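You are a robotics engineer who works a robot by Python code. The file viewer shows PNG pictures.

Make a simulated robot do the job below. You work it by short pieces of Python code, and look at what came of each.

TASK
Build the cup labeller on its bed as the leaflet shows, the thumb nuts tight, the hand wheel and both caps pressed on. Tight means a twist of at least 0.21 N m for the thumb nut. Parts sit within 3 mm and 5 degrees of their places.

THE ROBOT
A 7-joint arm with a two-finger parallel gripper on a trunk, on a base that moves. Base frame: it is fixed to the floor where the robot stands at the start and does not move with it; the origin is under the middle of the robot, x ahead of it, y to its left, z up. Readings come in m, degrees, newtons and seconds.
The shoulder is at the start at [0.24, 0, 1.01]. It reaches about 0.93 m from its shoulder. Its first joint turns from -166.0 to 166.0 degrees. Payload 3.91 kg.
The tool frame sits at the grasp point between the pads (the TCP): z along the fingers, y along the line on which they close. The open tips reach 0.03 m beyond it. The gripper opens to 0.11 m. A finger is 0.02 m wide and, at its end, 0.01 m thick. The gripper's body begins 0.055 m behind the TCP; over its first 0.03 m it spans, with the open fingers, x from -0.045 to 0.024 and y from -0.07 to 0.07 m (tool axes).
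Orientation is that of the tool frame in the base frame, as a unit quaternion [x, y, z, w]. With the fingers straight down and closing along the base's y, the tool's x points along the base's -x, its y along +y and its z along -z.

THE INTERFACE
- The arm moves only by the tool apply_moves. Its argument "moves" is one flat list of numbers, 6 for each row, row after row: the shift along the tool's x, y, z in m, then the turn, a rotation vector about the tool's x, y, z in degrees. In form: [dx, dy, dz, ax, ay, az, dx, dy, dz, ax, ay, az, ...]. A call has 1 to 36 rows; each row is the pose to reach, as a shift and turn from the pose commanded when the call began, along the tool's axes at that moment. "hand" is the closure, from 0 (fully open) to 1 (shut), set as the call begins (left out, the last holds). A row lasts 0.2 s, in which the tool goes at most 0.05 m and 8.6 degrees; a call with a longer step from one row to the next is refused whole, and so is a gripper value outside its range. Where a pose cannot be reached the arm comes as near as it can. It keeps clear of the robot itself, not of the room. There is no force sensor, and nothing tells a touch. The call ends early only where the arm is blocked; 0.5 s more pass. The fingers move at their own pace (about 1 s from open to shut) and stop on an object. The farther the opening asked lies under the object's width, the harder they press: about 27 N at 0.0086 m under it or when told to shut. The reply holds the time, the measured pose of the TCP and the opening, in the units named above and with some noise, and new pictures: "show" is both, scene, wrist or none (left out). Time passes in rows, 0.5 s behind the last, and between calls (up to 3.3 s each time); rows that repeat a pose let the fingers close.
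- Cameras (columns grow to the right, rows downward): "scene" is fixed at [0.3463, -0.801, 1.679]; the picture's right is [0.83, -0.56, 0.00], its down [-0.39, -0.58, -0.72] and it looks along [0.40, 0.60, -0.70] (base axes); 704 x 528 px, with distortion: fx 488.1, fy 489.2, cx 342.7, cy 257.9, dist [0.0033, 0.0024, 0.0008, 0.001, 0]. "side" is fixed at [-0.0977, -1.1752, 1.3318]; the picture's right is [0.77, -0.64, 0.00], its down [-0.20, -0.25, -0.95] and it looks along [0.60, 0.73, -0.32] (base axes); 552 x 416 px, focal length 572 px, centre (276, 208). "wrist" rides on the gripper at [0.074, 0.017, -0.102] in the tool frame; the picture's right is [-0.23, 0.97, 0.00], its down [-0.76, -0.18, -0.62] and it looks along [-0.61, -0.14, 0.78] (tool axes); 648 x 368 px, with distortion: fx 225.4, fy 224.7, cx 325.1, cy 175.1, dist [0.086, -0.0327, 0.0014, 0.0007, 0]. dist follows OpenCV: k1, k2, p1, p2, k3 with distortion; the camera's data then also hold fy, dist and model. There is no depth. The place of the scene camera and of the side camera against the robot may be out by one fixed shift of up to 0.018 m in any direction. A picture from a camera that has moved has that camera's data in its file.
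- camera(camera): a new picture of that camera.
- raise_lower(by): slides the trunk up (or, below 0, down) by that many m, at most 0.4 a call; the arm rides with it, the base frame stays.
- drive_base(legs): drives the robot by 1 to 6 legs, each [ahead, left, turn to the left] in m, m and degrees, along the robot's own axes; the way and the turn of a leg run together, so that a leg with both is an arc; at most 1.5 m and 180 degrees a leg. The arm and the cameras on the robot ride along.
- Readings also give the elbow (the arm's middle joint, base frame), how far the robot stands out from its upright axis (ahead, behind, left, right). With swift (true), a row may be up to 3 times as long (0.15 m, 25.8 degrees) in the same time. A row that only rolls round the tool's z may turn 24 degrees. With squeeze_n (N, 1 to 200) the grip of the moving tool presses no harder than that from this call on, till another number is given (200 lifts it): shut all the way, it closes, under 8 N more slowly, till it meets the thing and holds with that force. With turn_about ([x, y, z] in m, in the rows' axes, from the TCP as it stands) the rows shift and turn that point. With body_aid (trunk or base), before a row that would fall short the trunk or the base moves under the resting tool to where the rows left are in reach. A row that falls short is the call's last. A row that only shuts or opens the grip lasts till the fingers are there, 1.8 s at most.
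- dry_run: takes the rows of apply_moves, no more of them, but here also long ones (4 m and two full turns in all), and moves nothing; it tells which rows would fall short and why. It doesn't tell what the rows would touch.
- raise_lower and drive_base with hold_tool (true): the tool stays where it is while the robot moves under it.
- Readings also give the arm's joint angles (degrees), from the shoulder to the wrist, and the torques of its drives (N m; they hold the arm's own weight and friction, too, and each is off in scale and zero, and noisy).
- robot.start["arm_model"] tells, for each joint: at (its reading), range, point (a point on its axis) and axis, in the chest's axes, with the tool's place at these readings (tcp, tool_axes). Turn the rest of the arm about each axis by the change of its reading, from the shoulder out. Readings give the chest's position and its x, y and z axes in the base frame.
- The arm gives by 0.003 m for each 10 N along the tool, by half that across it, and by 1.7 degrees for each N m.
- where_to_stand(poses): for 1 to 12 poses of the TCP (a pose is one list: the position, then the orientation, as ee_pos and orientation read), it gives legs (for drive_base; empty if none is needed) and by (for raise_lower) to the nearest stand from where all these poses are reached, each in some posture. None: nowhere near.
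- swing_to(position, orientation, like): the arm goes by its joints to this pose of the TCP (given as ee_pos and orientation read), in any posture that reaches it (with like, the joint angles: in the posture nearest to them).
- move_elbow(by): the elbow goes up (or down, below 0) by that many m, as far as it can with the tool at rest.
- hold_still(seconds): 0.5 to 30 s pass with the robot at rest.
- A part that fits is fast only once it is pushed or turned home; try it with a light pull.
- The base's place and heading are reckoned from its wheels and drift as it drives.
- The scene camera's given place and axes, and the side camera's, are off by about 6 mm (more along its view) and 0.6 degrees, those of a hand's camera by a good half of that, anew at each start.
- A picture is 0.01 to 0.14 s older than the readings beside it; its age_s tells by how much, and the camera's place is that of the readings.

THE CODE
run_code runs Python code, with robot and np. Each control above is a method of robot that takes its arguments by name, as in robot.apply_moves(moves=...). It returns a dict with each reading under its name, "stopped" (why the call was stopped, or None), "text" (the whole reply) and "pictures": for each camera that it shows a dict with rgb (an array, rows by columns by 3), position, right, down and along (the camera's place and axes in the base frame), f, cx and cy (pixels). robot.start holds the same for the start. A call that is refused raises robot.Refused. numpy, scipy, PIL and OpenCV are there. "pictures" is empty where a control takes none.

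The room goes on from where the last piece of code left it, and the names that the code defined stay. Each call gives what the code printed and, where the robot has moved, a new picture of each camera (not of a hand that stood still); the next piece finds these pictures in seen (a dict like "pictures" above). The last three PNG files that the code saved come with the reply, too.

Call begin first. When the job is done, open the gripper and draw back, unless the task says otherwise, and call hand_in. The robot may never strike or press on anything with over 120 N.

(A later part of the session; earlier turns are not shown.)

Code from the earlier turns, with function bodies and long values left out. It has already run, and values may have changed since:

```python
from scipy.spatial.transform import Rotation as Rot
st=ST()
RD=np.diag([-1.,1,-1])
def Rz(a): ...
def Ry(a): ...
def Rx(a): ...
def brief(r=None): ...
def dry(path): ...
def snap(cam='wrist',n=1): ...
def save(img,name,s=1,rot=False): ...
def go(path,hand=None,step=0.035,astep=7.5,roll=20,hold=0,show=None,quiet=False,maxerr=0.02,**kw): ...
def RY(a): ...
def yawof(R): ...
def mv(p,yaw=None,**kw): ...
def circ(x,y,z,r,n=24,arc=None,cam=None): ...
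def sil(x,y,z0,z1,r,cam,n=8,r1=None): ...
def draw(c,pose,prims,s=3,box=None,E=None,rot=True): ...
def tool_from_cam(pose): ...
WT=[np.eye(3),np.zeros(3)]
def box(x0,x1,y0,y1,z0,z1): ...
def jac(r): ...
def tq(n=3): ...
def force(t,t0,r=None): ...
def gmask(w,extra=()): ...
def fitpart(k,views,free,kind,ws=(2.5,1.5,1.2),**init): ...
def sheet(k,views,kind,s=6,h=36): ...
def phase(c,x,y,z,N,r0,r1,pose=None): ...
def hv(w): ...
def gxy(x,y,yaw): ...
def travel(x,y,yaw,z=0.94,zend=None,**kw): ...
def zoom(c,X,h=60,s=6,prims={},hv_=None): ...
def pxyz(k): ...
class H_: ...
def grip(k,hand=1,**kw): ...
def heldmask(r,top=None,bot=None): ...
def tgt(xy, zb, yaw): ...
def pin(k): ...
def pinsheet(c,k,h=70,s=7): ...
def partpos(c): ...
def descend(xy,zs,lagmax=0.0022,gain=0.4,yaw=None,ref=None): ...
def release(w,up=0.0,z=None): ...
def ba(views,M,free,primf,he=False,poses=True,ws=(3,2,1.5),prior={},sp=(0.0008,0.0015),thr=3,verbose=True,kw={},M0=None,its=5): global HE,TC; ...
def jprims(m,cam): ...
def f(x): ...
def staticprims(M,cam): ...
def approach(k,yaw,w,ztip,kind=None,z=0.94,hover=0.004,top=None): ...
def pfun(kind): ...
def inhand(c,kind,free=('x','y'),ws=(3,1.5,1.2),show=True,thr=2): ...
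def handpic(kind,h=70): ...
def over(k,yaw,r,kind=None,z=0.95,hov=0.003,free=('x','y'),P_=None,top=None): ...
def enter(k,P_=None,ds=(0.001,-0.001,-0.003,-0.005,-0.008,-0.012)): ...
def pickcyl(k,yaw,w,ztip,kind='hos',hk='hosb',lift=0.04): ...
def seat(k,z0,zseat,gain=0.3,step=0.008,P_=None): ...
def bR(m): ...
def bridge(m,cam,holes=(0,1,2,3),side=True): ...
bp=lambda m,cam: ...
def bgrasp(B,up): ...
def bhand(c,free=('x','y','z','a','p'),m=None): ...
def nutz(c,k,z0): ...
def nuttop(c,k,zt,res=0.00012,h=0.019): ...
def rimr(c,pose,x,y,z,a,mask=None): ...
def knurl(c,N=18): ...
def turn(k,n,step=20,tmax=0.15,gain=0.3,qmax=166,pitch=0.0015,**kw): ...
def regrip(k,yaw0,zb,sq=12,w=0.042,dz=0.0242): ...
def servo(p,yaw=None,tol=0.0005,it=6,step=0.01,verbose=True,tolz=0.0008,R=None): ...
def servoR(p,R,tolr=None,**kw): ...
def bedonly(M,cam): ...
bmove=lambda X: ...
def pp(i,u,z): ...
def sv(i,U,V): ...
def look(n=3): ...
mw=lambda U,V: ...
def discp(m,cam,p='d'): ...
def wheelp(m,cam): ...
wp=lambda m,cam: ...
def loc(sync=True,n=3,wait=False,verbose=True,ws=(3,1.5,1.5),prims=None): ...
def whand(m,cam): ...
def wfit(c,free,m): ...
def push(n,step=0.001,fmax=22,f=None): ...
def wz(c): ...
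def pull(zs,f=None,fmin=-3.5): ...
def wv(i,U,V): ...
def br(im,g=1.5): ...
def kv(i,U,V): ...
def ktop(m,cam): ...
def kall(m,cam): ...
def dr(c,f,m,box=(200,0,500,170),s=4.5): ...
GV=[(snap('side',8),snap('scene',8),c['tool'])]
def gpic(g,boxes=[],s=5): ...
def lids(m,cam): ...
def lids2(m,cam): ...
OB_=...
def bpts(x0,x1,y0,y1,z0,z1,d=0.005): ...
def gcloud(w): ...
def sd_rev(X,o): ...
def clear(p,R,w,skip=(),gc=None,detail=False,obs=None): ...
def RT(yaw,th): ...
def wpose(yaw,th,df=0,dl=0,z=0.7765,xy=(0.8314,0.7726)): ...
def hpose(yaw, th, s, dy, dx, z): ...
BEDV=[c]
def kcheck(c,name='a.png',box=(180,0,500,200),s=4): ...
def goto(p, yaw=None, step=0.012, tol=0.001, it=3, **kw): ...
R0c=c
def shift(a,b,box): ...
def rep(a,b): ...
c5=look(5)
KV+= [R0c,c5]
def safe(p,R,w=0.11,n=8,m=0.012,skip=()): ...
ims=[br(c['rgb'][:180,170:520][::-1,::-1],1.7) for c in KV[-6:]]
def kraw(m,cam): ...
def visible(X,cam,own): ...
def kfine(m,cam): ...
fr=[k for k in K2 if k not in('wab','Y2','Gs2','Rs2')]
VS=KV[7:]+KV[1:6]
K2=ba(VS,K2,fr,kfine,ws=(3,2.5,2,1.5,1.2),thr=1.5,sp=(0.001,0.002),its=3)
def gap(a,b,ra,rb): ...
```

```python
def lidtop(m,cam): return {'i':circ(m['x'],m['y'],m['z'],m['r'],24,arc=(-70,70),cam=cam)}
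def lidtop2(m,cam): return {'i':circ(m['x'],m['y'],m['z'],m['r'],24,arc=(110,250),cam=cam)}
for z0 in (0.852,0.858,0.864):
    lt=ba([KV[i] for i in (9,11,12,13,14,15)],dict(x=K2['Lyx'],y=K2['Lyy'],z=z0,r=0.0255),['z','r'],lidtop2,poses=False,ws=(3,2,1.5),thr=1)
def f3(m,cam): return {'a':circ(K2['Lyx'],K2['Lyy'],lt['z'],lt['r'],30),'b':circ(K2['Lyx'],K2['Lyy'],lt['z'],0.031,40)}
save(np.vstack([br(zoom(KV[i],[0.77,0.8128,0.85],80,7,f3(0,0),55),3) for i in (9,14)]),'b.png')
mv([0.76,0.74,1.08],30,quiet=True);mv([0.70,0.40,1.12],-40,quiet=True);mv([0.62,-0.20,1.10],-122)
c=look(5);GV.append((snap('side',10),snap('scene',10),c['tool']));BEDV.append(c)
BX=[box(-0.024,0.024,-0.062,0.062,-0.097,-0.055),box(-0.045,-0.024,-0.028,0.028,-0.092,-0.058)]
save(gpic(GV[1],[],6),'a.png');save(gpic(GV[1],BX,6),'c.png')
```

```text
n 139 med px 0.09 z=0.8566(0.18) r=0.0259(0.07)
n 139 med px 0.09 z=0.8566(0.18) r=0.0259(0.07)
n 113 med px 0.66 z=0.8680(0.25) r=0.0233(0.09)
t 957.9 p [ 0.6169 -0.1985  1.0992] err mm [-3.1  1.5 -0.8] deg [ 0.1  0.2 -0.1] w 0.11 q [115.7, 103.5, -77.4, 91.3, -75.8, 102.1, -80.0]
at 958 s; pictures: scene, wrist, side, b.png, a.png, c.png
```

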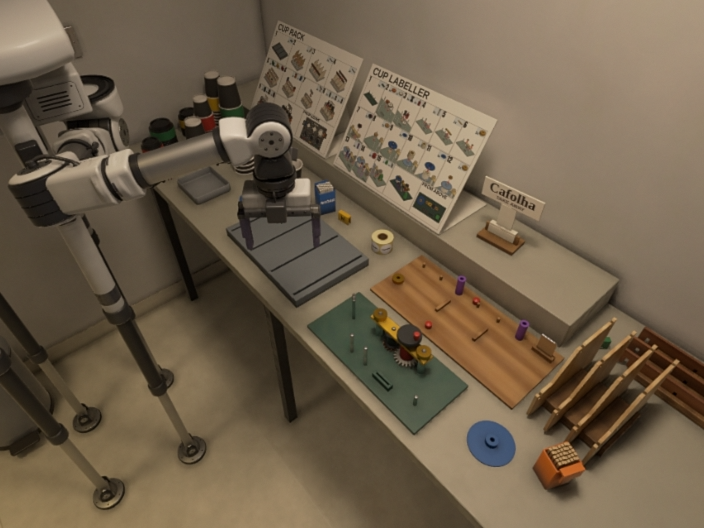

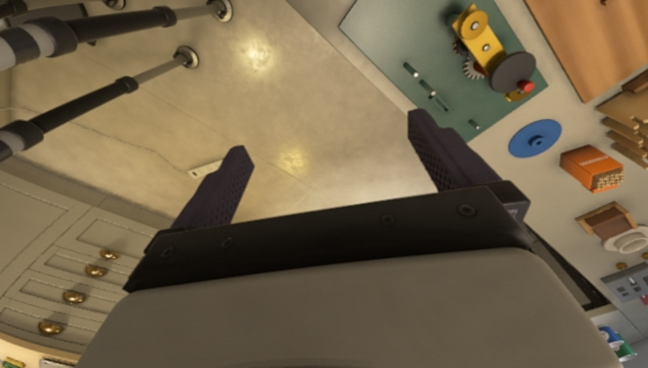

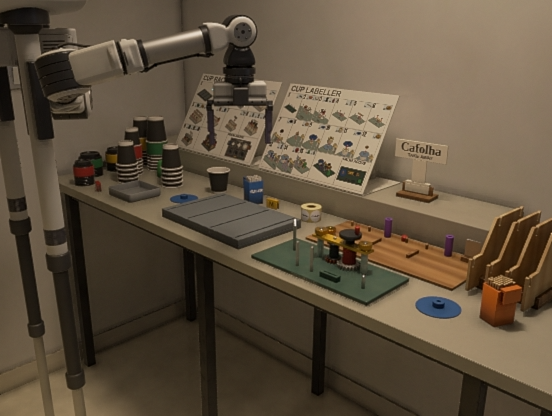

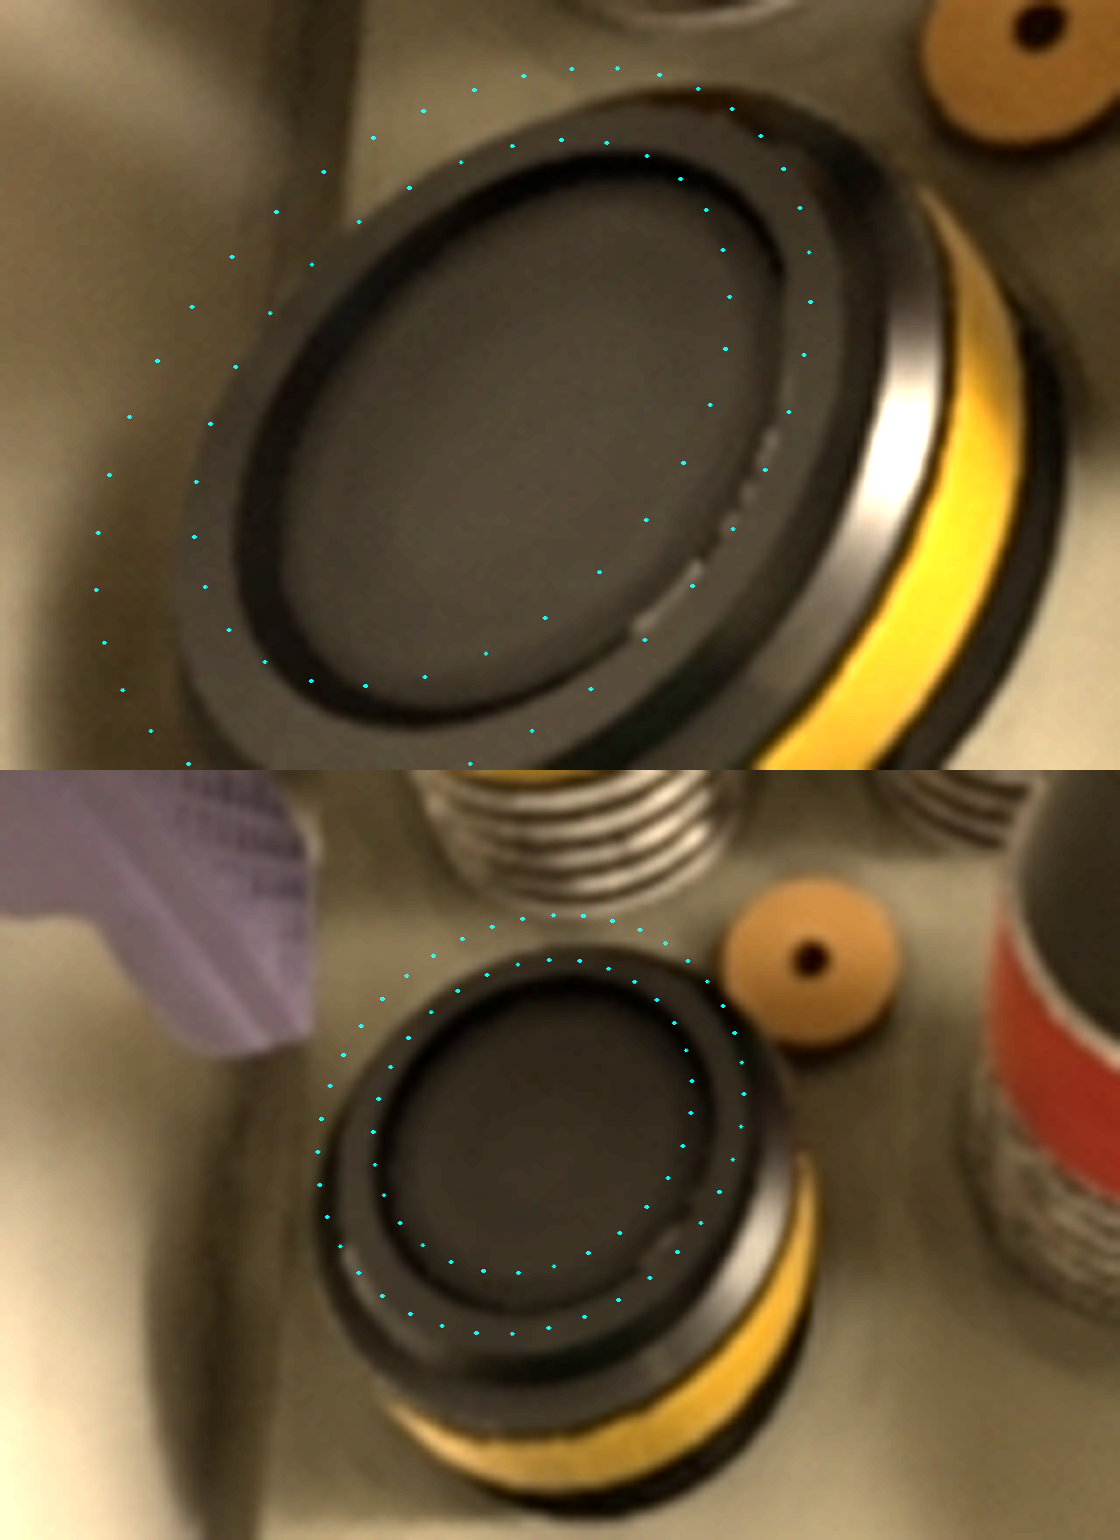

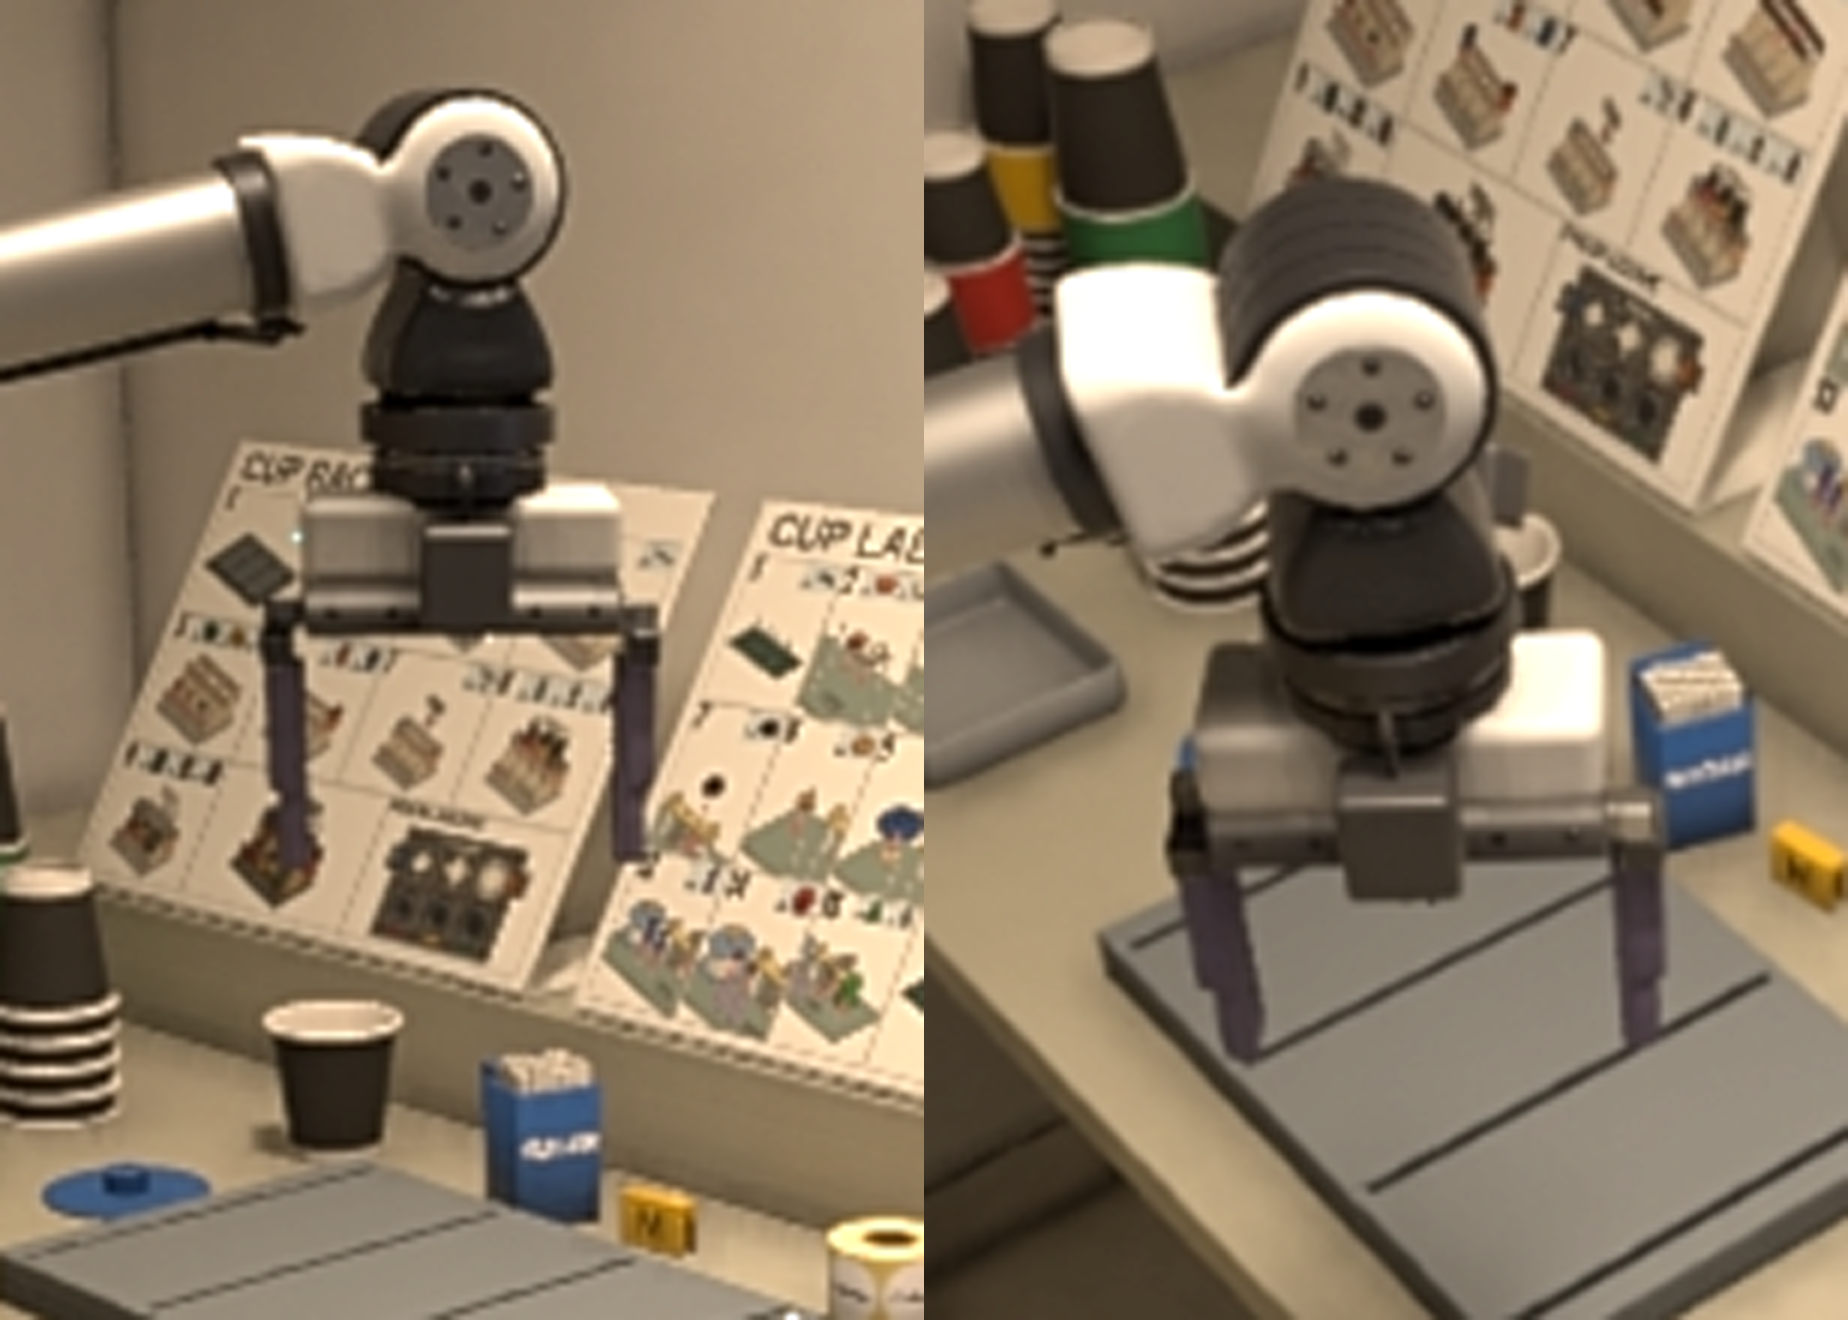

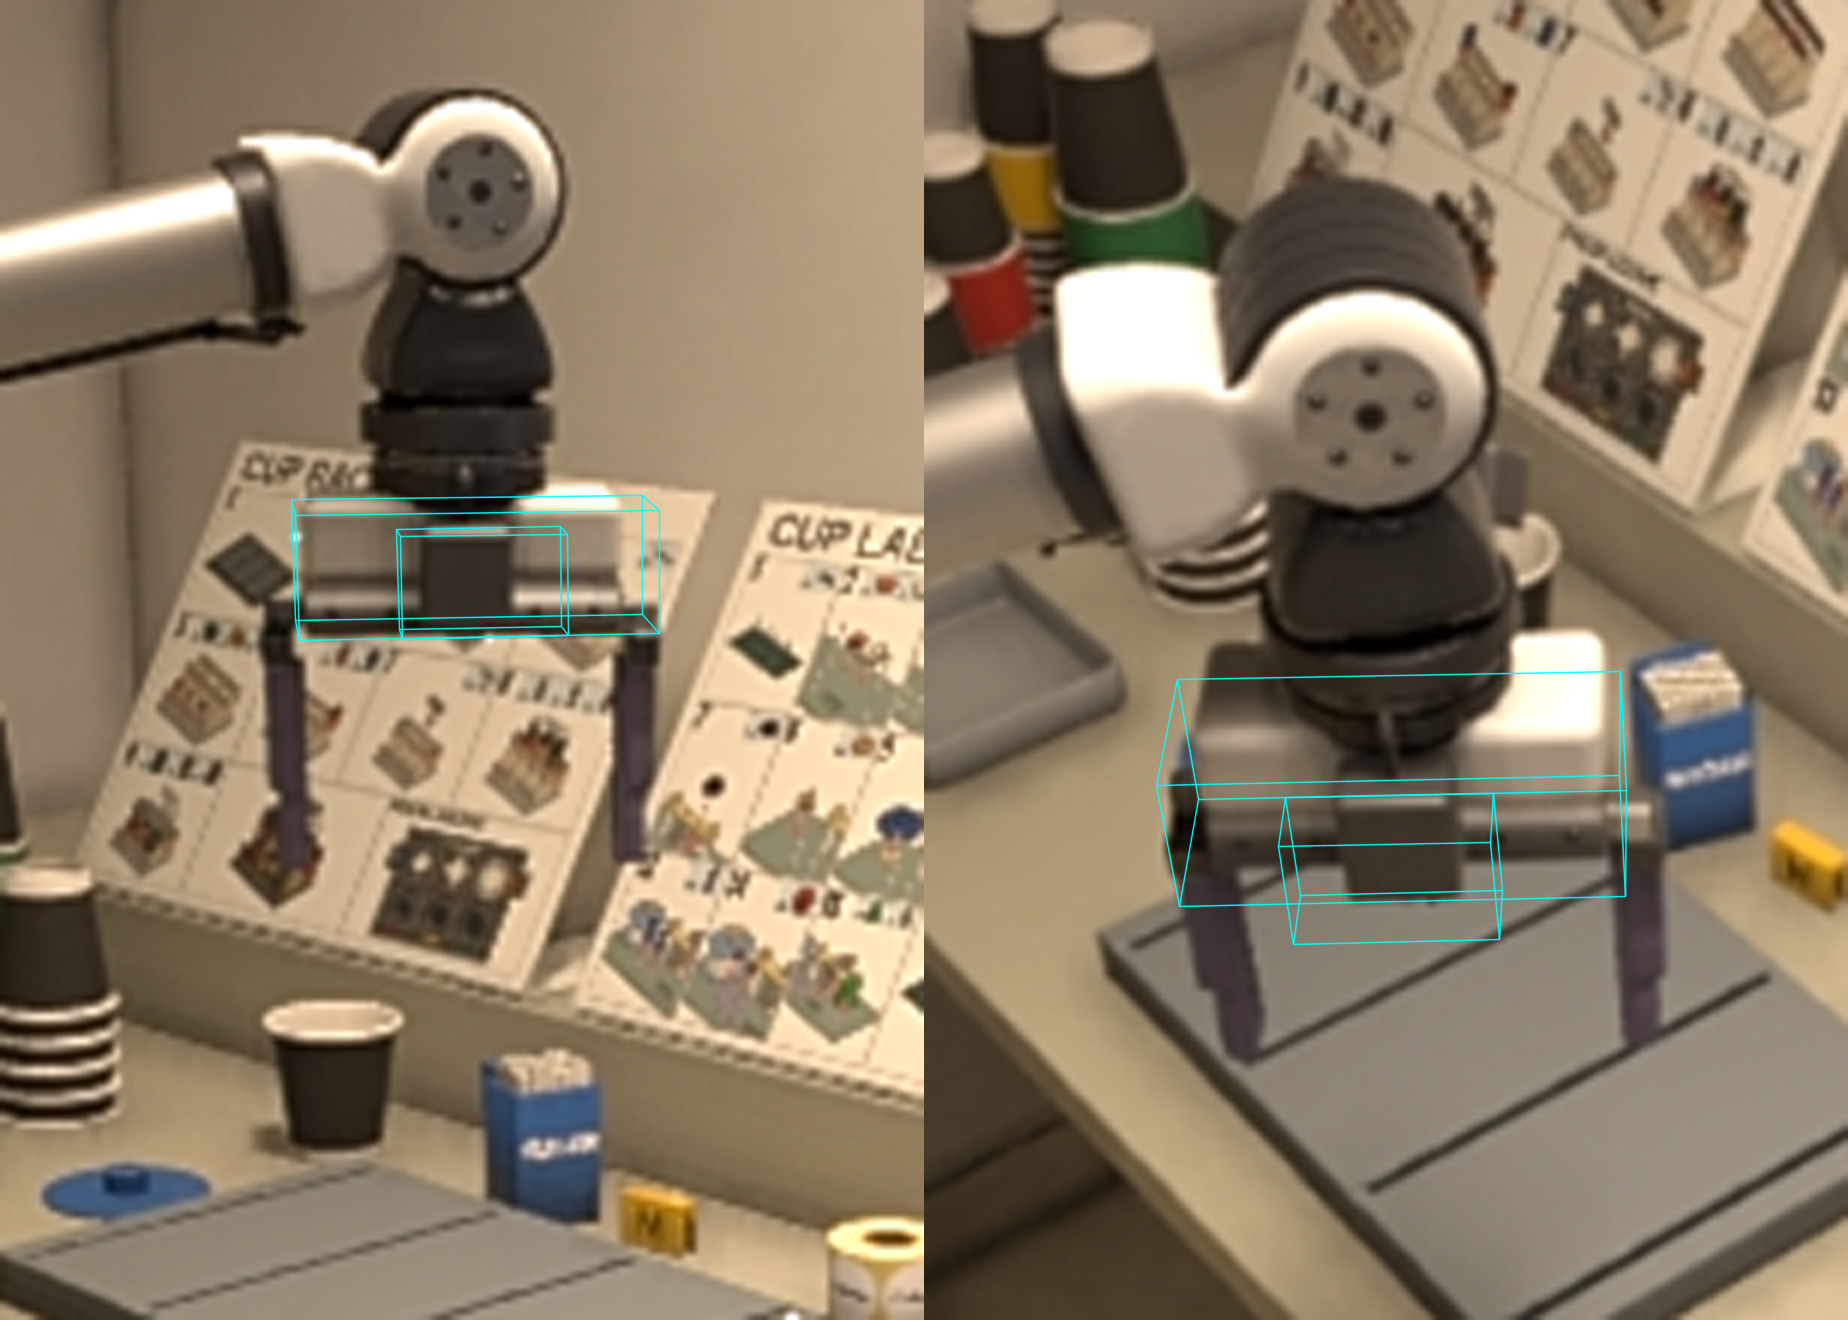

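```python
from scipy.optimize import differential_evolution as DE
import time
OB_.update(Y=(K2['Yx'],K2['Yy'],0.0372,0.895,0.025,0.963),Gs=(K2['Gsx'],K2['Gsy'],0.0403,0.90,0.029,0.977),Rs=(K2['Rsx'],K2['Rsy'],0.0323,0.887,0.0228,0.946),Ly=(K2['Lyx'],K2['Lyy'],0.0392,0.846,0.033,0.8575),Lg=(0.662,0.789,0.0425,0.85,0.037,0.862))
WA=np.array([K2['wax'],K2['way']]);WR=0.019;WH_=0.0085;TZ=0.7755
def gcloud(w,d=0.005):
    o={}
    for s in (1,-1):
        y=s*w/2;o['f%d'%s]=np.vstack([bpts(-0.0088,0.012,y,y+s*0.0095,0.014,0.0343,d),bpts(-0.0088,0.012,y,y+s*0.0145,-0.068,0.014,d)])
    o['body']=bpts(-0.024,0.024,-0.055,0.055,-0.098,-0.055,d*1.4);o['motor']=bpts(-0.045,-0.024,-0.016,0.016,-0.092,-0.056,d*1.4)
    o['cam']=np.vstack([bpts(0.066,0.102,-0.002,0.04,-0.135,-0.093,d*2),bpts(0.033,0.07,0.002,0.022,-0.14,-0.112,d*2)])
    o['wrist']=np.vstack([circ(0,0,z,0.035 if z>-0.165 else 0.056,20)[0] for z in np.arange(-0.098,-0.25,-0.014)])
    return o
def RTR(yaw,th,ro): return Rz(yaw)@Ry(-th)@Rx(ro)@RD
NEAR=('Y','Gs','Rs','Ly','Lg','S2','co')
def cl1(X):
    v=min(sd_rev(X,OB_[k]).min() for k in NEAR)
    return min(v,((0.871+0.108*(X[:,0]-0.70))-X[:,1]).min(),X[:,2].min()-TZ+0.003)
def wfree(xy): return min(np.hypot(xy[0]-OB_[k][0],xy[1]-OB_[k][1])-OB_[k][2]-WR for k in NEAR)
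GP=np.vstack(list(gcloud(0.040,0.007).values()))
def gpose(v):
    x,y,yaw,th,ro,dx,dz=v;R=RTR(yaw,th,ro);low=np.array([0.012 if th>0 else -0.0088,0,0.0343])
    return np.array([x,y,TZ+dz])+RY(yaw)@[dx,0,0]*np.sign(th)-R@low,R
def cost(v):
    p,R=gpose(v);return -min(cl1(GP@R.T+p),wfree(v[:2])+0.003,0.003+(TZ+WH_-0.002)-(TZ+v[6]+0.02*abs(np.sin(np.radians(v[4])))))
t=time.time()
for yr in [(-180,-90),(-90,0),(0,90),(90,180)]:
    r=DE(cost,[(0.79,0.87),(0.72,0.87),yr,(-35,35),(-10,10),(-0.004,0.022),(0.0005,0.006)],maxiter=50,popsize=9,seed=1,tol=0,polish=False)
    print(np.round(r.x,4),round(-r.fun*1e3,1),[(k,float(v)) for k,v in clear(*gpose(r.x),0.04,detail=True)],round(time.time()-t))
```

```text
[   0.8357    0.7946 -172.5916   -7.8469   -3.2893    0.0029    0.0055] -4.4 [(('cam', 'Y'), -4.4), (('cam', 'Gs'), -3.8), (('body', 'Rs'), -3.8), (('f-1', 'Y'), -3.8), (('body', 'Y'), -3.5)] 2
[  0.8252   0.7917 -18.136   12.9819   0.5356   0.0081   0.0049] 0.4 [(('cam', 'wall'), -0.8), (('body', 'Rs'), 0.5), (('f1', 'Ly'), 0.5), (('body', 'Y'), 0.9), (('f1', 'Y'), 1.0)] 5
[ 0.8293  0.8211  5.4233 23.2949  1.7088 -0.0007  0.0059] -0.6 [(('f-1', 'Ly'), -0.9), (('motor', 'Y'), -0.5), (('f1', 'Ly'), -0.3), (('body', 'Ly'), 0.4), (('f-1', 'Y'), 1.3)] 7
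[  0.8189   0.7691 137.6103 -16.0815   0.1879   0.0158   0.0058] -2.9 [(('wrist', 'wall'), -5.9), (('cam', 'Rs'), -2.9), (('body', 'Rs'), -2.9), (('body', 'Y'), -2.5), (('f1', 'Ly'), -2.3)] 9
at 958 s; pictures: none, as the robot has not moved
```

```python
WALL=0.871
def cl1(X):
    v=min(sd_rev(X,OB_[k]).min() for k in NEAR)
    return min(v,((WALL+0.108*(X[:,0]-0.70))-X[:,1]).min(),X[:,2].min()-TZ+0.005)
def clear(p,R,w,skip=(),gc=None,detail=False,obs=None,n=5):
    gc=gc or gcloud(w,0.003);out={}
    for nm,X in gc.items():
        X=X@R.T+p
        for k,o in (obs or OB_).items():
            if k not in skip: out[nm,k]=sd_rev(X,o).min()
        out[nm,'wall']=((WALL+0.108*(X[:,0]-0.70))-X[:,1]).min()
    if detail: return ' '.join('%s/%s %.1f'%(*k,v*1e3) for k,v in sorted(out.items(),key=lambda a:a[1])[:n])
    return min(out.values())
GP=np.vstack(list(gcloud(0.040,0.006).values()))
def cost(v):
    p,R=gpose(v);x,y,yaw,th,ro,dx,dz=v
    s=np.clip(dx-0.004,0,0.0203);pen=max(0,dx-0.004-0.0203)+max(0,dz+0.02*abs(np.sin(np.radians(ro)))+s*np.tan(np.radians(abs(th)))-0.006)+max(0,-wfree(v[:2]))
    return -cl1(GP@R.T+p)+5*pen
for WALL in (0.871,0.880):
  for yr,tr_,sd in [((-45,0),(0,35),1),((-45,0),(0,35),2),((-10,45),(5,45),1),((-10,45),(5,45),2),((100,200),(-40,0),1),((45,100),(-30,30),1),((-135,-45),(-30,30),1)]:
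    r=DE(cost,[(0.79,0.85),(0.73,0.87),yr,tr_,(-10,10),(-0.004,0.024),(0.0003,0.006)],maxiter=110,popsize=10,seed=sd,tol=0,polish=False)
    print(WALL,np.round(r.x,4),round(-r.fun*1e3,1),clear(*gpose(r.x),0.04,detail=True,n=7))
WALL=0.871
```

```text
0.871 [  0.8317   0.7875 -17.8212  13.8582  -0.8208   0.0137   0.0024] 0.6 f1/Ly -0.0 body/Y 0.6 f1/Y 0.6 body/Rs 0.6 motor/Y 0.8 cam/wall 0.9 body/Ly 3.8
0.871 [  0.8322   0.7946 -19.5331  11.5969   3.0062   0.0164   0.0022] 0.6 f-1/Ly 0.5 body/Y 0.6 f1/Ly 0.6 motor/Y 0.7 f1/Y 0.7 body/Rs 1.0 cam/wall 1.9
0.871 [ 0.827   0.8252 11.8499 22.0663  0.2211  0.0001  0.0059] -1.0 f-1/Ly -1.5 f1/Ly -1.4 motor/Y -1.2 f-1/Y -0.8 body/Ly 2.1 cam/Lg 3.6 body/wall 4.9
0.871 [ 0.8241  0.7877 -9.9677 17.1906 -2.2105  0.0003  0.0046] -1.0 f1/Ly -1.6 body/Rs -1.2 f1/Y -1.0 motor/Y -1.0 body/Ly 2.9 body/Y 6.5 f-1/Ly 10.4
0.871 [  0.8276   0.8026 169.7418 -17.2656  -0.0981   0.0057   0.0054] -1.1 motor/Ly -1.1 cam/Gs -1.1 cam/Y -1.1 f1/Ly -1.0 f-1/Ly -0.9 f-1/Y -0.4 body/Ly 4.1
0.871 [ 0.8265  0.7546 49.0554  2.7441 -9.9907  0.0086  0.0022] -5.0 body/Gs -5.2 f1/Ly -5.1 cam/Rs -5.0 wrist/Rs -3.0 body/Ly -1.9 body/Rs -0.6 f-1/Gs 3.7
0.871 [  0.8148   0.7708 -64.1524  -0.3695   2.4587  -0.0001   0.0047] -3.4 body/Rs -3.6 motor/Rs -3.4 cam/wall -3.3 body/Y -3.3 f-1/Ly -2.8 wrist/Rs 4.4 body/Ly 10.4
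0.88 [  0.8281   0.7909 -20.0476  13.5544  -0.5012   0.0117   0.0019] 0.7 f1/Ly 0.1 f-1/Ly 0.1 body/Y 0.7 motor/Y 0.7 f1/Y 0.7 body/Rs 2.7 body/Ly 3.6
0.88 [  0.8253   0.7875 -19.5755  15.428   -3.1151   0.0073   0.0038] 0.8 f1/Ly 0.1 body/Y 0.7 motor/Y 0.8 f1/Y 0.9 cam/wall 1.0 f-1/Ly 2.0 body/Rs 2.6
0.88 [ 0.8161  0.8495 32.0449 18.1082  5.6186  0.0027  0.0039] 0.5 body/Ly 0.4 f1/Ly 0.4 f-1/Ly 0.5 f-1/Y 0.5 motor/Y 0.5 body/wall 0.5 body/Y 1.1
0.88 [ 0.817   0.8502 32.3038 17.8311  5.6762  0.0041  0.0036] 0.3 f1/Ly 0.3 motor/Y 0.4 body/wall 0.4 body/Ly 0.5 body/Y 0.5 f-1/Ly 0.6 f-1/Y 0.6
0.88 [  0.8308   0.7947 179.1832 -17.6971  -0.0815   0.0031   0.006 ] -1.9 f-1/Y -1.9 body/Rs -1.9 cam/Y -1.9 cam/Gs -1.9 f-1/Ly -1.8 motor/Ly -1.0 body/Ly 4.4
0.88 [ 0.8046  0.8643 69.8787 18.6352 -1.6488  0.0024  0.0054] -2.0 f1/Ly -2.5 f1/wall -2.0 body/wall -2.0 motor/wall -1.9 body/Y -1.9 body/Ly 3.1 f-1/Ly 9.5
0.88 [  0.8129   0.7727 -62.7899   4.8853   2.4365   0.0127   0.0035] -2.1 body/Y -2.2 motor/Rs -2.2 f-1/Ly -2.1 body/Rs -2.1 cam/wall -2.1 body/Ly 7.8 wrist/Rs 9.0
at 958 s; pictures: none, as the robot has not moved
```

```python
GPc={}
def gp(w):
    k=round(w*1e3)
    if k not in GPc: GPc[k]=np.vstack(list(gcloud(k/1e3,0.007).values()))
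    return GPc[k]
def fpose(cxy,gam,rad,z,yaw,th,ro,w,s,t):
    # the fingertip's outline touches, from direction gam, a circle of radius rad about cxy; its lowest corner is at z
    R=RTR(yaw,th,ro);g=np.array([np.cos(np.radians(gam)),np.sin(np.radians(gam)),0])
    C=np.array([[x,s*(w/2+y),0.0343] for x in (-0.0088,0.012) for y in (0,0.0095)])@R.T
    d=C@g;i=np.argsort(d);q=C[i[0]]
    if d[i[1]]-d[i[0]]<0.0012: q=q+(C[i[1]]-q)*t
    p=np.array([cxy[0]+g[0]*rad-q[0],cxy[1]+g[1]*rad-q[1],z-C[:,2].min()]);return p,R,q[2]-C[:,2].min()
def bestpush(cxy,gam,rad=0.0205,z=TZ+0.002,ss=(-1,1),yr=(-180,180),it=45,hmax=0.003):
    out=[]
    for s in ss:
        def cost(v):
            p,R,h=fpose(cxy,gam,rad,z,v[0],v[1],v[2],v[3],s,v[4]);return -cl1(gp(v[3])@R.T+p)+5*max(0,h-hmax)+1e-5*(abs(v[1])+abs(v[2]))
        r=DE(cost,[yr,(-25,25),(-20,20),(0.03,0.11),(0,1)],maxiter=it,popsize=12,seed=1,tol=0,polish=False);out.append((-r.fun,s,r.x))
    return max(out,key=lambda a:a[0])
def showp(cxy,gam,rad,z,b,n=4):
    f,s,v=b;p,R,h=fpose(cxy,gam,rad,z,v[0],v[1],v[2],v[3],s,v[4]);print(gam,'%.1f'%(f*1e3),'s',s,np.round(v,3),clear(p,R,v[3],detail=True,n=n))
t=time.time()
for gam in range(0,360,20): showp(WA,gam,0.0205,TZ+0.002,bestpush(WA,gam))
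print(time.time()-t)
```

```text
0 -1.5 s -1 [29.268 23.027  1.262  0.106  0.404] f1/Ly -1.4 body/Ly -1.4 motor/Y -1.2 body/Rs -1.1
20 -1.5 s -1 [29.073 24.1    2.824  0.1    0.7  ] f1/Ly -1.8 motor/Y -1.1 body/Ly -1.1 f1/wall -1.0
40 -3.1 s -1 [30.342 22.773  7.936  0.098  0.991] f-1/Y -2.9 f1/wall -2.5 f1/Ly -2.5 motor/Y -2.5
60 0.2 s -1 [67.529 22.23  -0.782  0.106  0.97 ] body/Ly -0.0 f-1/Y 0.3 f1/Ly 2.5 body/Rs 2.7
80 6.1 s -1 [71.821 17.987  2.461  0.108  0.369] body/Ly 5.3 f1/Lg 5.8 f-1/Y 6.1 wrist/Rs 7.1
100 7.0 s -1 [78.466  0.454  0.059  0.098  0.627] wrist/wall 7.1 cam/Rs 7.6 f1/Ly 8.4 body/Ly 9.2
120 6.8 s -1 [70.425  1.401  7.835  0.11   0.56 ] f-1/Ly 6.5 f-1/Y 7.1 body/Y 7.8 body/Ly 13.1
140 4.2 s -1 [58.626  4.553 17.826  0.107  0.577] cam/Rs 3.7 f-1/Ly 4.2 body/Y 4.6 f1/Ly 8.3
160 4.8 s -1 [58.41   0.445 18.451  0.109  0.402] f-1/Ly 4.8 cam/Rs 5.0 body/Rs 5.5 f1/Lg 8.9
180 7.0 s -1 [45.601 -0.002  0.002  0.095  0.624] f-1/Ly 7.9 f1/Ly 8.8 body/Ly 9.3 body/Rs 9.6
200 7.0 s -1 [43.342  0.002  0.001  0.105  0.874] f-1/Rs 7.7 body/Rs 7.8 body/Ly 9.3 motor/Ly 10.3
220 5.4 s -1 [36.437 -7.881  3.143  0.108  0.991] f-1/Rs 5.4 f1/wall 5.8 f1/Ly 6.0 body/wall 9.4
240 1.2 s -1 [-0.315  8.257 -3.229  0.089  0.4  ] f-1/Rs 1.1 motor/Y 1.4 body/Ly 1.9 f1/Ly 2.8
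260 3.3 s -1 [70.634 -9.377  0.202  0.108  0.062] body/Rs 3.3 cam/Rs 3.4 motor/Ly 3.4 f1/Lg 3.4
280 0.5 s -1 [17.353  4.313 -2.999  0.109  0.678] f-1/Rs 0.5 motor/Y 0.8 f1/Ly 1.2 body/Ly 2.7
300 -0.8 s -1 [22.42  17.166 -1.431  0.11   0.926] body/Ly -0.8 body/Rs -0.6 motor/Y -0.5 f1/Ly 0.1
320 -1.4 s -1 [20.759 21.135 -0.04   0.11   0.215] motor/Y -1.2 body/Rs -1.1 body/Ly -1.1 cam/Lg 1.7
340 -1.4 s -1 [28.552 21.126  0.006  0.11   0.538] f1/Ly -1.5 motor/Y -1.2 body/Rs -1.1 body/Ly -1.0
70.5853979587555
at 958 s; pictures: none, as the robot has not moved
```

```python
LY=np.array(OB_['Ly'][:2]);dv=lambda a:np.array([np.cos(np.radians(a)),np.sin(np.radians(a))])
for phi in (-25,-32,-40,-48,-55):
    cxy=LY+0.0582*dv(phi);print('phi',phi,cxy,'free %.1f'%(1e3*min(np.hypot(*(cxy-OB_[k][:2]))-OB_[k][2]-WR for k in ('Y','Rs'))))
    for yr in ((-10,55),(55,110)):
        showp(cxy,phi,0.0195,TZ+0.001,bestpush(cxy,phi,0.0195,TZ+0.001,(-1,),yr,it=70),5)
    showp(cxy,phi,0.0195,TZ+0.001,bestpush(cxy,phi,0.0195,TZ+0.001,(1,),(-190,-70),it=70),5)
```

```text
phi -25 [0.8229 0.7882] free 14.1
-25 0.4 s -1 [13.799 23.589  6.981  0.093  0.984] body/Ly 0.1 motor/Y 0.5 body/Rs 0.7 f1/wall 1.1 cam/Lg 1.7
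-25 -1.1 s -1 [77.471 -6.158 -3.389  0.11   0.67 ] cam/Rs -1.7 f1/Ly -1.0 body/Ly 0.0 motor/Ly 0.6 f1/Lg 7.8
-25 -2.2 s 1 [-182.454  -20.632  -14.182    0.1      0.323] cam/Y -2.4 f-1/wall -1.9 cam/Gs -1.8 motor/Ly -1.8 f1/Rs 3.5
phi -32 [0.8195 0.782 ] free 20.3
-32 1.4 s -1 [19.889 19.156  2.788  0.099  0.438] body/Ly 1.4 motor/Y 1.4 body/Rs 1.6 f1/wall 1.7 f1/Ly 2.9
-32 2.0 s -1 [74.121 -4.018 -1.902  0.11   0.996] cam/Rs 1.5 f1/Ly 2.0 body/Ly 3.6 motor/Ly 4.1 f1/Lg 5.2
-32 -1.7 s 1 [-183.795  -19.937  -11.685    0.106    0.262] cam/Y -1.8 cam/Gs -1.4 motor/Ly -1.4 f-1/wall -1.3 f1/Rs -1.3
phi -40 [0.8148 0.7754] free 18.7
-40 2.6 s -1 [19.55  15.202  0.834  0.104  0.554] f-1/Rs 2.6 body/Rs 2.6 motor/Y 2.7 f1/wall 2.7 body/Ly 2.7
-40 4.0 s -1 [71.875 -4.028 -0.941  0.107  0.327] f1/Ly 3.8 body/Rs 3.9 cam/Rs 4.0 f1/Lg 4.3 body/Ly 5.4
-40 -2.2 s 1 [-180.464  -16.733   -5.863    0.089    0.97 ] cam/Y -2.4 cam/Gs -2.4 f1/Rs -2.0 motor/Ly -1.7 body/Rs -0.9
phi -48 [0.8091 0.7696] free 11.4
-48 2.8 s -1 [21.759  9.024 -1.369  0.11   0.409] f1/Ly 2.7 body/Ly 2.9 motor/Y 2.9 f-1/Rs 2.9 f1/wall 3.2
-48 3.3 s -1 [71.162 -9.477  1.412  0.103  0.954] f1/Ly 3.1 body/Rs 3.3 motor/Ly 3.3 cam/Rs 3.4 f1/Lg 3.6
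-48 0.7 s 1 [-116.948    8.925    0.302    0.108    0.457] f-1/Lg 0.7 cam/Y 0.7 body/Rs 0.7 f-1/Ly 0.8 cam/wall 0.8
phi -55 [0.8036 0.7652] free 5.7
-55 -1.7 s -1 [-8.436 15.528 -2.522  0.078  0.433] f-1/Rs -1.6 body/Ly -1.6 f1/Y -1.5 motor/Y -1.5 body/Rs -1.4
-55 -2.0 s -1 [ 87.846 -14.145   0.613   0.103   0.5  ] f-1/Rs -2.0 motor/Ly -1.8 cam/Rs -1.8 body/Rs -1.8 f1/Lg -1.4
-55 -3.7 s 1 [-180.719  -13.435    2.007    0.081    0.07 ] f1/Rs -3.8 body/Rs -3.6 motor/Ly -3.6 cam/Gs -3.6 cam/Y -3.5
at 958 s; pictures: none, as the robot has not moved
```

```python
def kstat(m,cam): return {k:v for k,v in kfine(m,cam).items() if not k.startswith('wa')}
def kloc(n=5,wait=True,verbose=False):
    if wait: st.r=robot.hold_still(seconds=0.5)
    c=snap(n=n);c['r']={k:v for k,v in st.r.items() if k!='pictures'};c['WT']=[WT[0].copy(),WT[1].copy()];c['mask']=gmask(st.r['width'])
    ba([c],K2,[],kstat,ws=(3,2,1.5),thr=1.5,verbose=False,sp=(0.001,0.002),its=3);c['tool']=tool_from_cam(c['pose']);c['n']=ba.n;c['med']=ba.med;c['sd']=ba.sd[:3]
    if verbose: print('kloc',c['tool'][0],'n',ba.n,'med %.2f'%ba.med,'sd',np.round(ba.sd[:3]*1e3,2),'d',np.round(c['d'][:3]*1e3,1))
    st.c=c;return c
def kmove(p,R,**kw):
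    r=go((np.array(p,float),R),quiet=True,**kw);st.yaw=st.yaw+((yawof(R)-st.yaw+180)%360-180);return r
def kservo(p,R,tol=0.0007,it=5,step=0.008,**kw):
    p=np.array(p,float);acc=np.zeros(3)
    for i in range(it):
        kmove(p,R,step=step,hold=1,**kw);kw={};c=kloc(wait=False);e=c['tool'][0]-p;rv=Rot.from_matrix(c['tool'][1]@R.T).as_rotvec();er=np.degrees(rv)
        if np.abs(e).max()<tol and np.abs(er).max()<0.4: break
        if np.abs(e).max()>(0.005 if i==0 else 0.003) or np.abs(acc).max()>0.005: print('GUARD',e*1e3,acc*1e3);st.p=p-acc;raise RuntimeError('guard')
        g=0.8 if i==0 else 0.5
        if i<it-1: st.p,st.R=p+g*e,Rot.from_rotvec(g*rv).as_matrix()@R;acc+=g*e
    print('kservo',i,'err',np.round(e*1e3,1),np.round(er,2),'n',c['n'],'med %.2f'%c['med'],'sd',np.round(c['sd']*1e3,1),'q7',st.r['joint angles'][6],'|',clear(*c['tool'],st.r['width'],detail=True,n=3));return c
def tipc(s,w): return np.array([0.0016,s*(w/2+0.00475),0.0343])
def apose(xy,z,yaw,th=0,ro=0,w=0.11,s=-1):
    R=RTR(yaw,th,ro);C=np.array([[x,s*(w/2+y),0.0343] for x in (-0.0088,0.012) for y in (0,0.0095)])@R.T;q=R@tipc(s,w)
    return np.array([xy[0]-q[0],xy[1]-q[1],z-C[:,2].min()]),R
for yaw in (55,60,65,70):
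    for off in (0.005,0.008):
        print(yaw,off,clear(*apose(WA+off*dv(175),0.784,yaw),0.11,detail=True,n=4),'||',clear(*apose(WA+(off+0.02)*dv(182),0.784,yaw),0.11,detail=True,n=4))
mv([0.70,0.30,1.12],-40,quiet=True);mv([0.76,0.70,1.08],20,quiet=True)
p,R=apose(WA+0.007*dv(175),0.784,65);print(p)
safe(p+[0,0,0.22],R,m=0.008); kmove(p+[0,0,0.22],R,hold=1); brief(); c=kloc(verbose=True); dry((p,R))
```

```text
55 0.005 f1/Ly 7.2 wrist/wall 14.0 body/wall 15.5 body/Ly 15.8 || f-1/Ly 8.8 wrist/wall 13.1 body/wall 14.6 body/Rs 14.9
55 0.008 f1/Ly 9.8 wrist/wall 13.4 body/wall 14.9 body/Ly 15.8 || f-1/Ly 6.5 wrist/wall 12.9 body/wall 14.4 f1/Lg 14.5
60 0.005 f1/Ly 7.5 body/Ly 15.8 motor/Ly 16.8 body/Y 17.6 || f1/Lg 5.1 f-1/Ly 7.9 body/Lg 11.7 body/Rs 13.5
60 0.008 f1/Ly 10.2 body/Ly 15.8 motor/Ly 16.8 wrist/wall 17.1 || f1/Lg 3.4 f-1/Ly 5.7 body/Lg 11.3 body/Rs 13.5
65 0.005 f1/Ly 8.2 f1/Lg 9.7 body/Ly 15.8 motor/Ly 16.8 || f1/Lg -5.9 f-1/Ly 7.1 body/Lg 11.3 body/Rs 12.3
65 0.008 f1/Lg 7.5 f1/Ly 11.1 body/Ly 15.8 motor/Ly 16.8 || f1/Lg -7.8 f-1/Ly 4.9 body/Lg 11.3 body/Rs 12.2
70 0.005 f1/Lg 1.2 f1/Ly 10.0 body/Ly 15.8 body/Lg 16.4 || f1/Lg -16.2 f-1/Ly 6.3 body/Rs 11.3 body/Lg 11.3
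70 0.008 f1/Lg -1.3 f1/Ly 13.0 body/Lg 14.4 body/Ly 15.8 || f1/Lg -18.4 f-1/Ly 4.1 body/Rs 11.0 body/Lg 11.3
[0.7708 0.8007 0.8183]
t 966.7 p [0.7695 0.7999 1.0388] err mm [-1.3 -0.8  0.5] deg [ 0.2  0.3 -0.1] w 0.11 q [-19.8, 101.4, -87.5, 72.5, -79.6, 95.5, -152.5] 
kloc [0.7691 0.8008 1.0391] n 243 med 0.17 sd [0.17 0.19 0.11] d [-0.3 -0.4  0.3]
every row is in reach
at 967 s; pictures: scene, wrist, side
```

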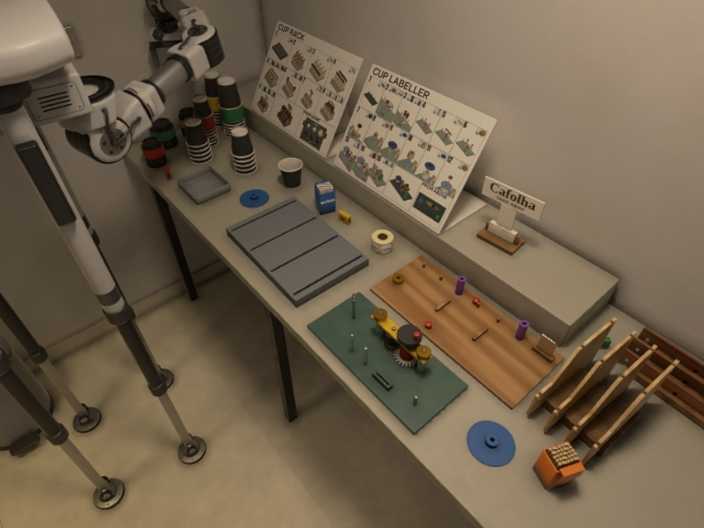

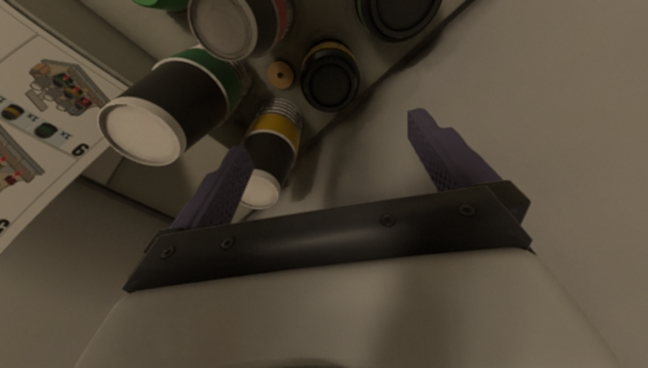

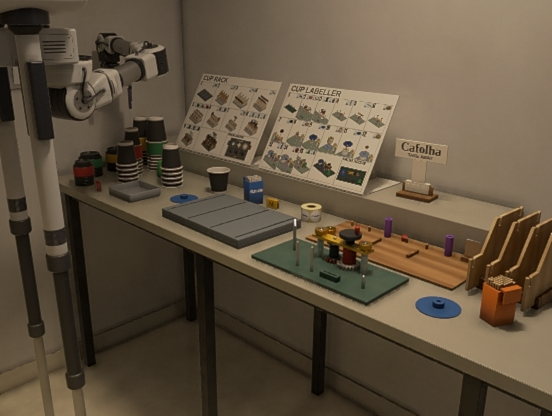

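```python
KV.append(c)
p,R=apose(WA+0.007*dv(175),0.784,58)
for dz in (0.17,0.12,0.085):
    safe(p+[0,0,dz],R,m=0.008);c=kservo(p+[0,0,dz],R,tol=0.001,step=0.012);KV.append(c)
def lgp(m,cam):
    x,y=m['x'],m['y'];return {'1':circ(x,y,m['z1'],m['r'],16,arc=(-50,50),cam=cam),'2':circ(x,y,m['z2'],m['r'],16,arc=(-50,50),cam=cam),'b':circ(x,y,0.7765,m['r'],16,arc=(-55,55),cam=cam),'i':circ(x,y,m['zt'],m['ri'],24,arc=(110,250),cam=cam)}
LG=ba([KV[i] for i in (5,6,15,16,17,18,19)],dict(x=0.662,y=0.789,z1=0.807,z2=0.841,r=0.042,zt=0.857,ri=0.029),['x','y','z1','z2','r','zt','ri'],lgp,poses=False,ws=(4,3,2,1.5),thr=1)
save(np.vstack([br(draw(x,x['pose'],{**kfine(K2,x['pose'][0]),**lgp(LG,x['pose'][0])},3.2,box=(130,0,580,200)),2.0) for x in (KV[17],KV[19])]),'a.png')
```

```text
kservo 1 err [-0.1 -0.2  0.8] [-0.04 -0.11 -0.01] n 218 med 0.19 sd [0.1 0.2 0.1] q7 -145.8 | wrist/wall 15.7 body/wall 18.9 f1/wall 22.0
kservo 1 err [0.3 0.3 0.1] [-0.12 -0.22  0.06] n 194 med 0.18 sd [0.1 0.1 0.1] q7 -145.4 | wrist/wall 14.9 body/wall 18.4 f1/wall 21.5
kservo 3 err [-0.1 -0.1  0.3] [0.13 0.24 0.06] n 151 med 0.20 sd [0.1 0.1 0.1] q7 -145.4 | wrist/wall 16.3 body/wall 19.2 f1/Ly 19.6
n 254 med px 0.17 x=0.6617(0.08) y=0.7912(0.11) z1=0.8071(0.32) z2=0.8396(0.31) r=0.0417(0.09) zt=0.8573(0.37) ri=0.0288(0.16)
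at 974 s; pictures: scene, wrist, side, a.png
```

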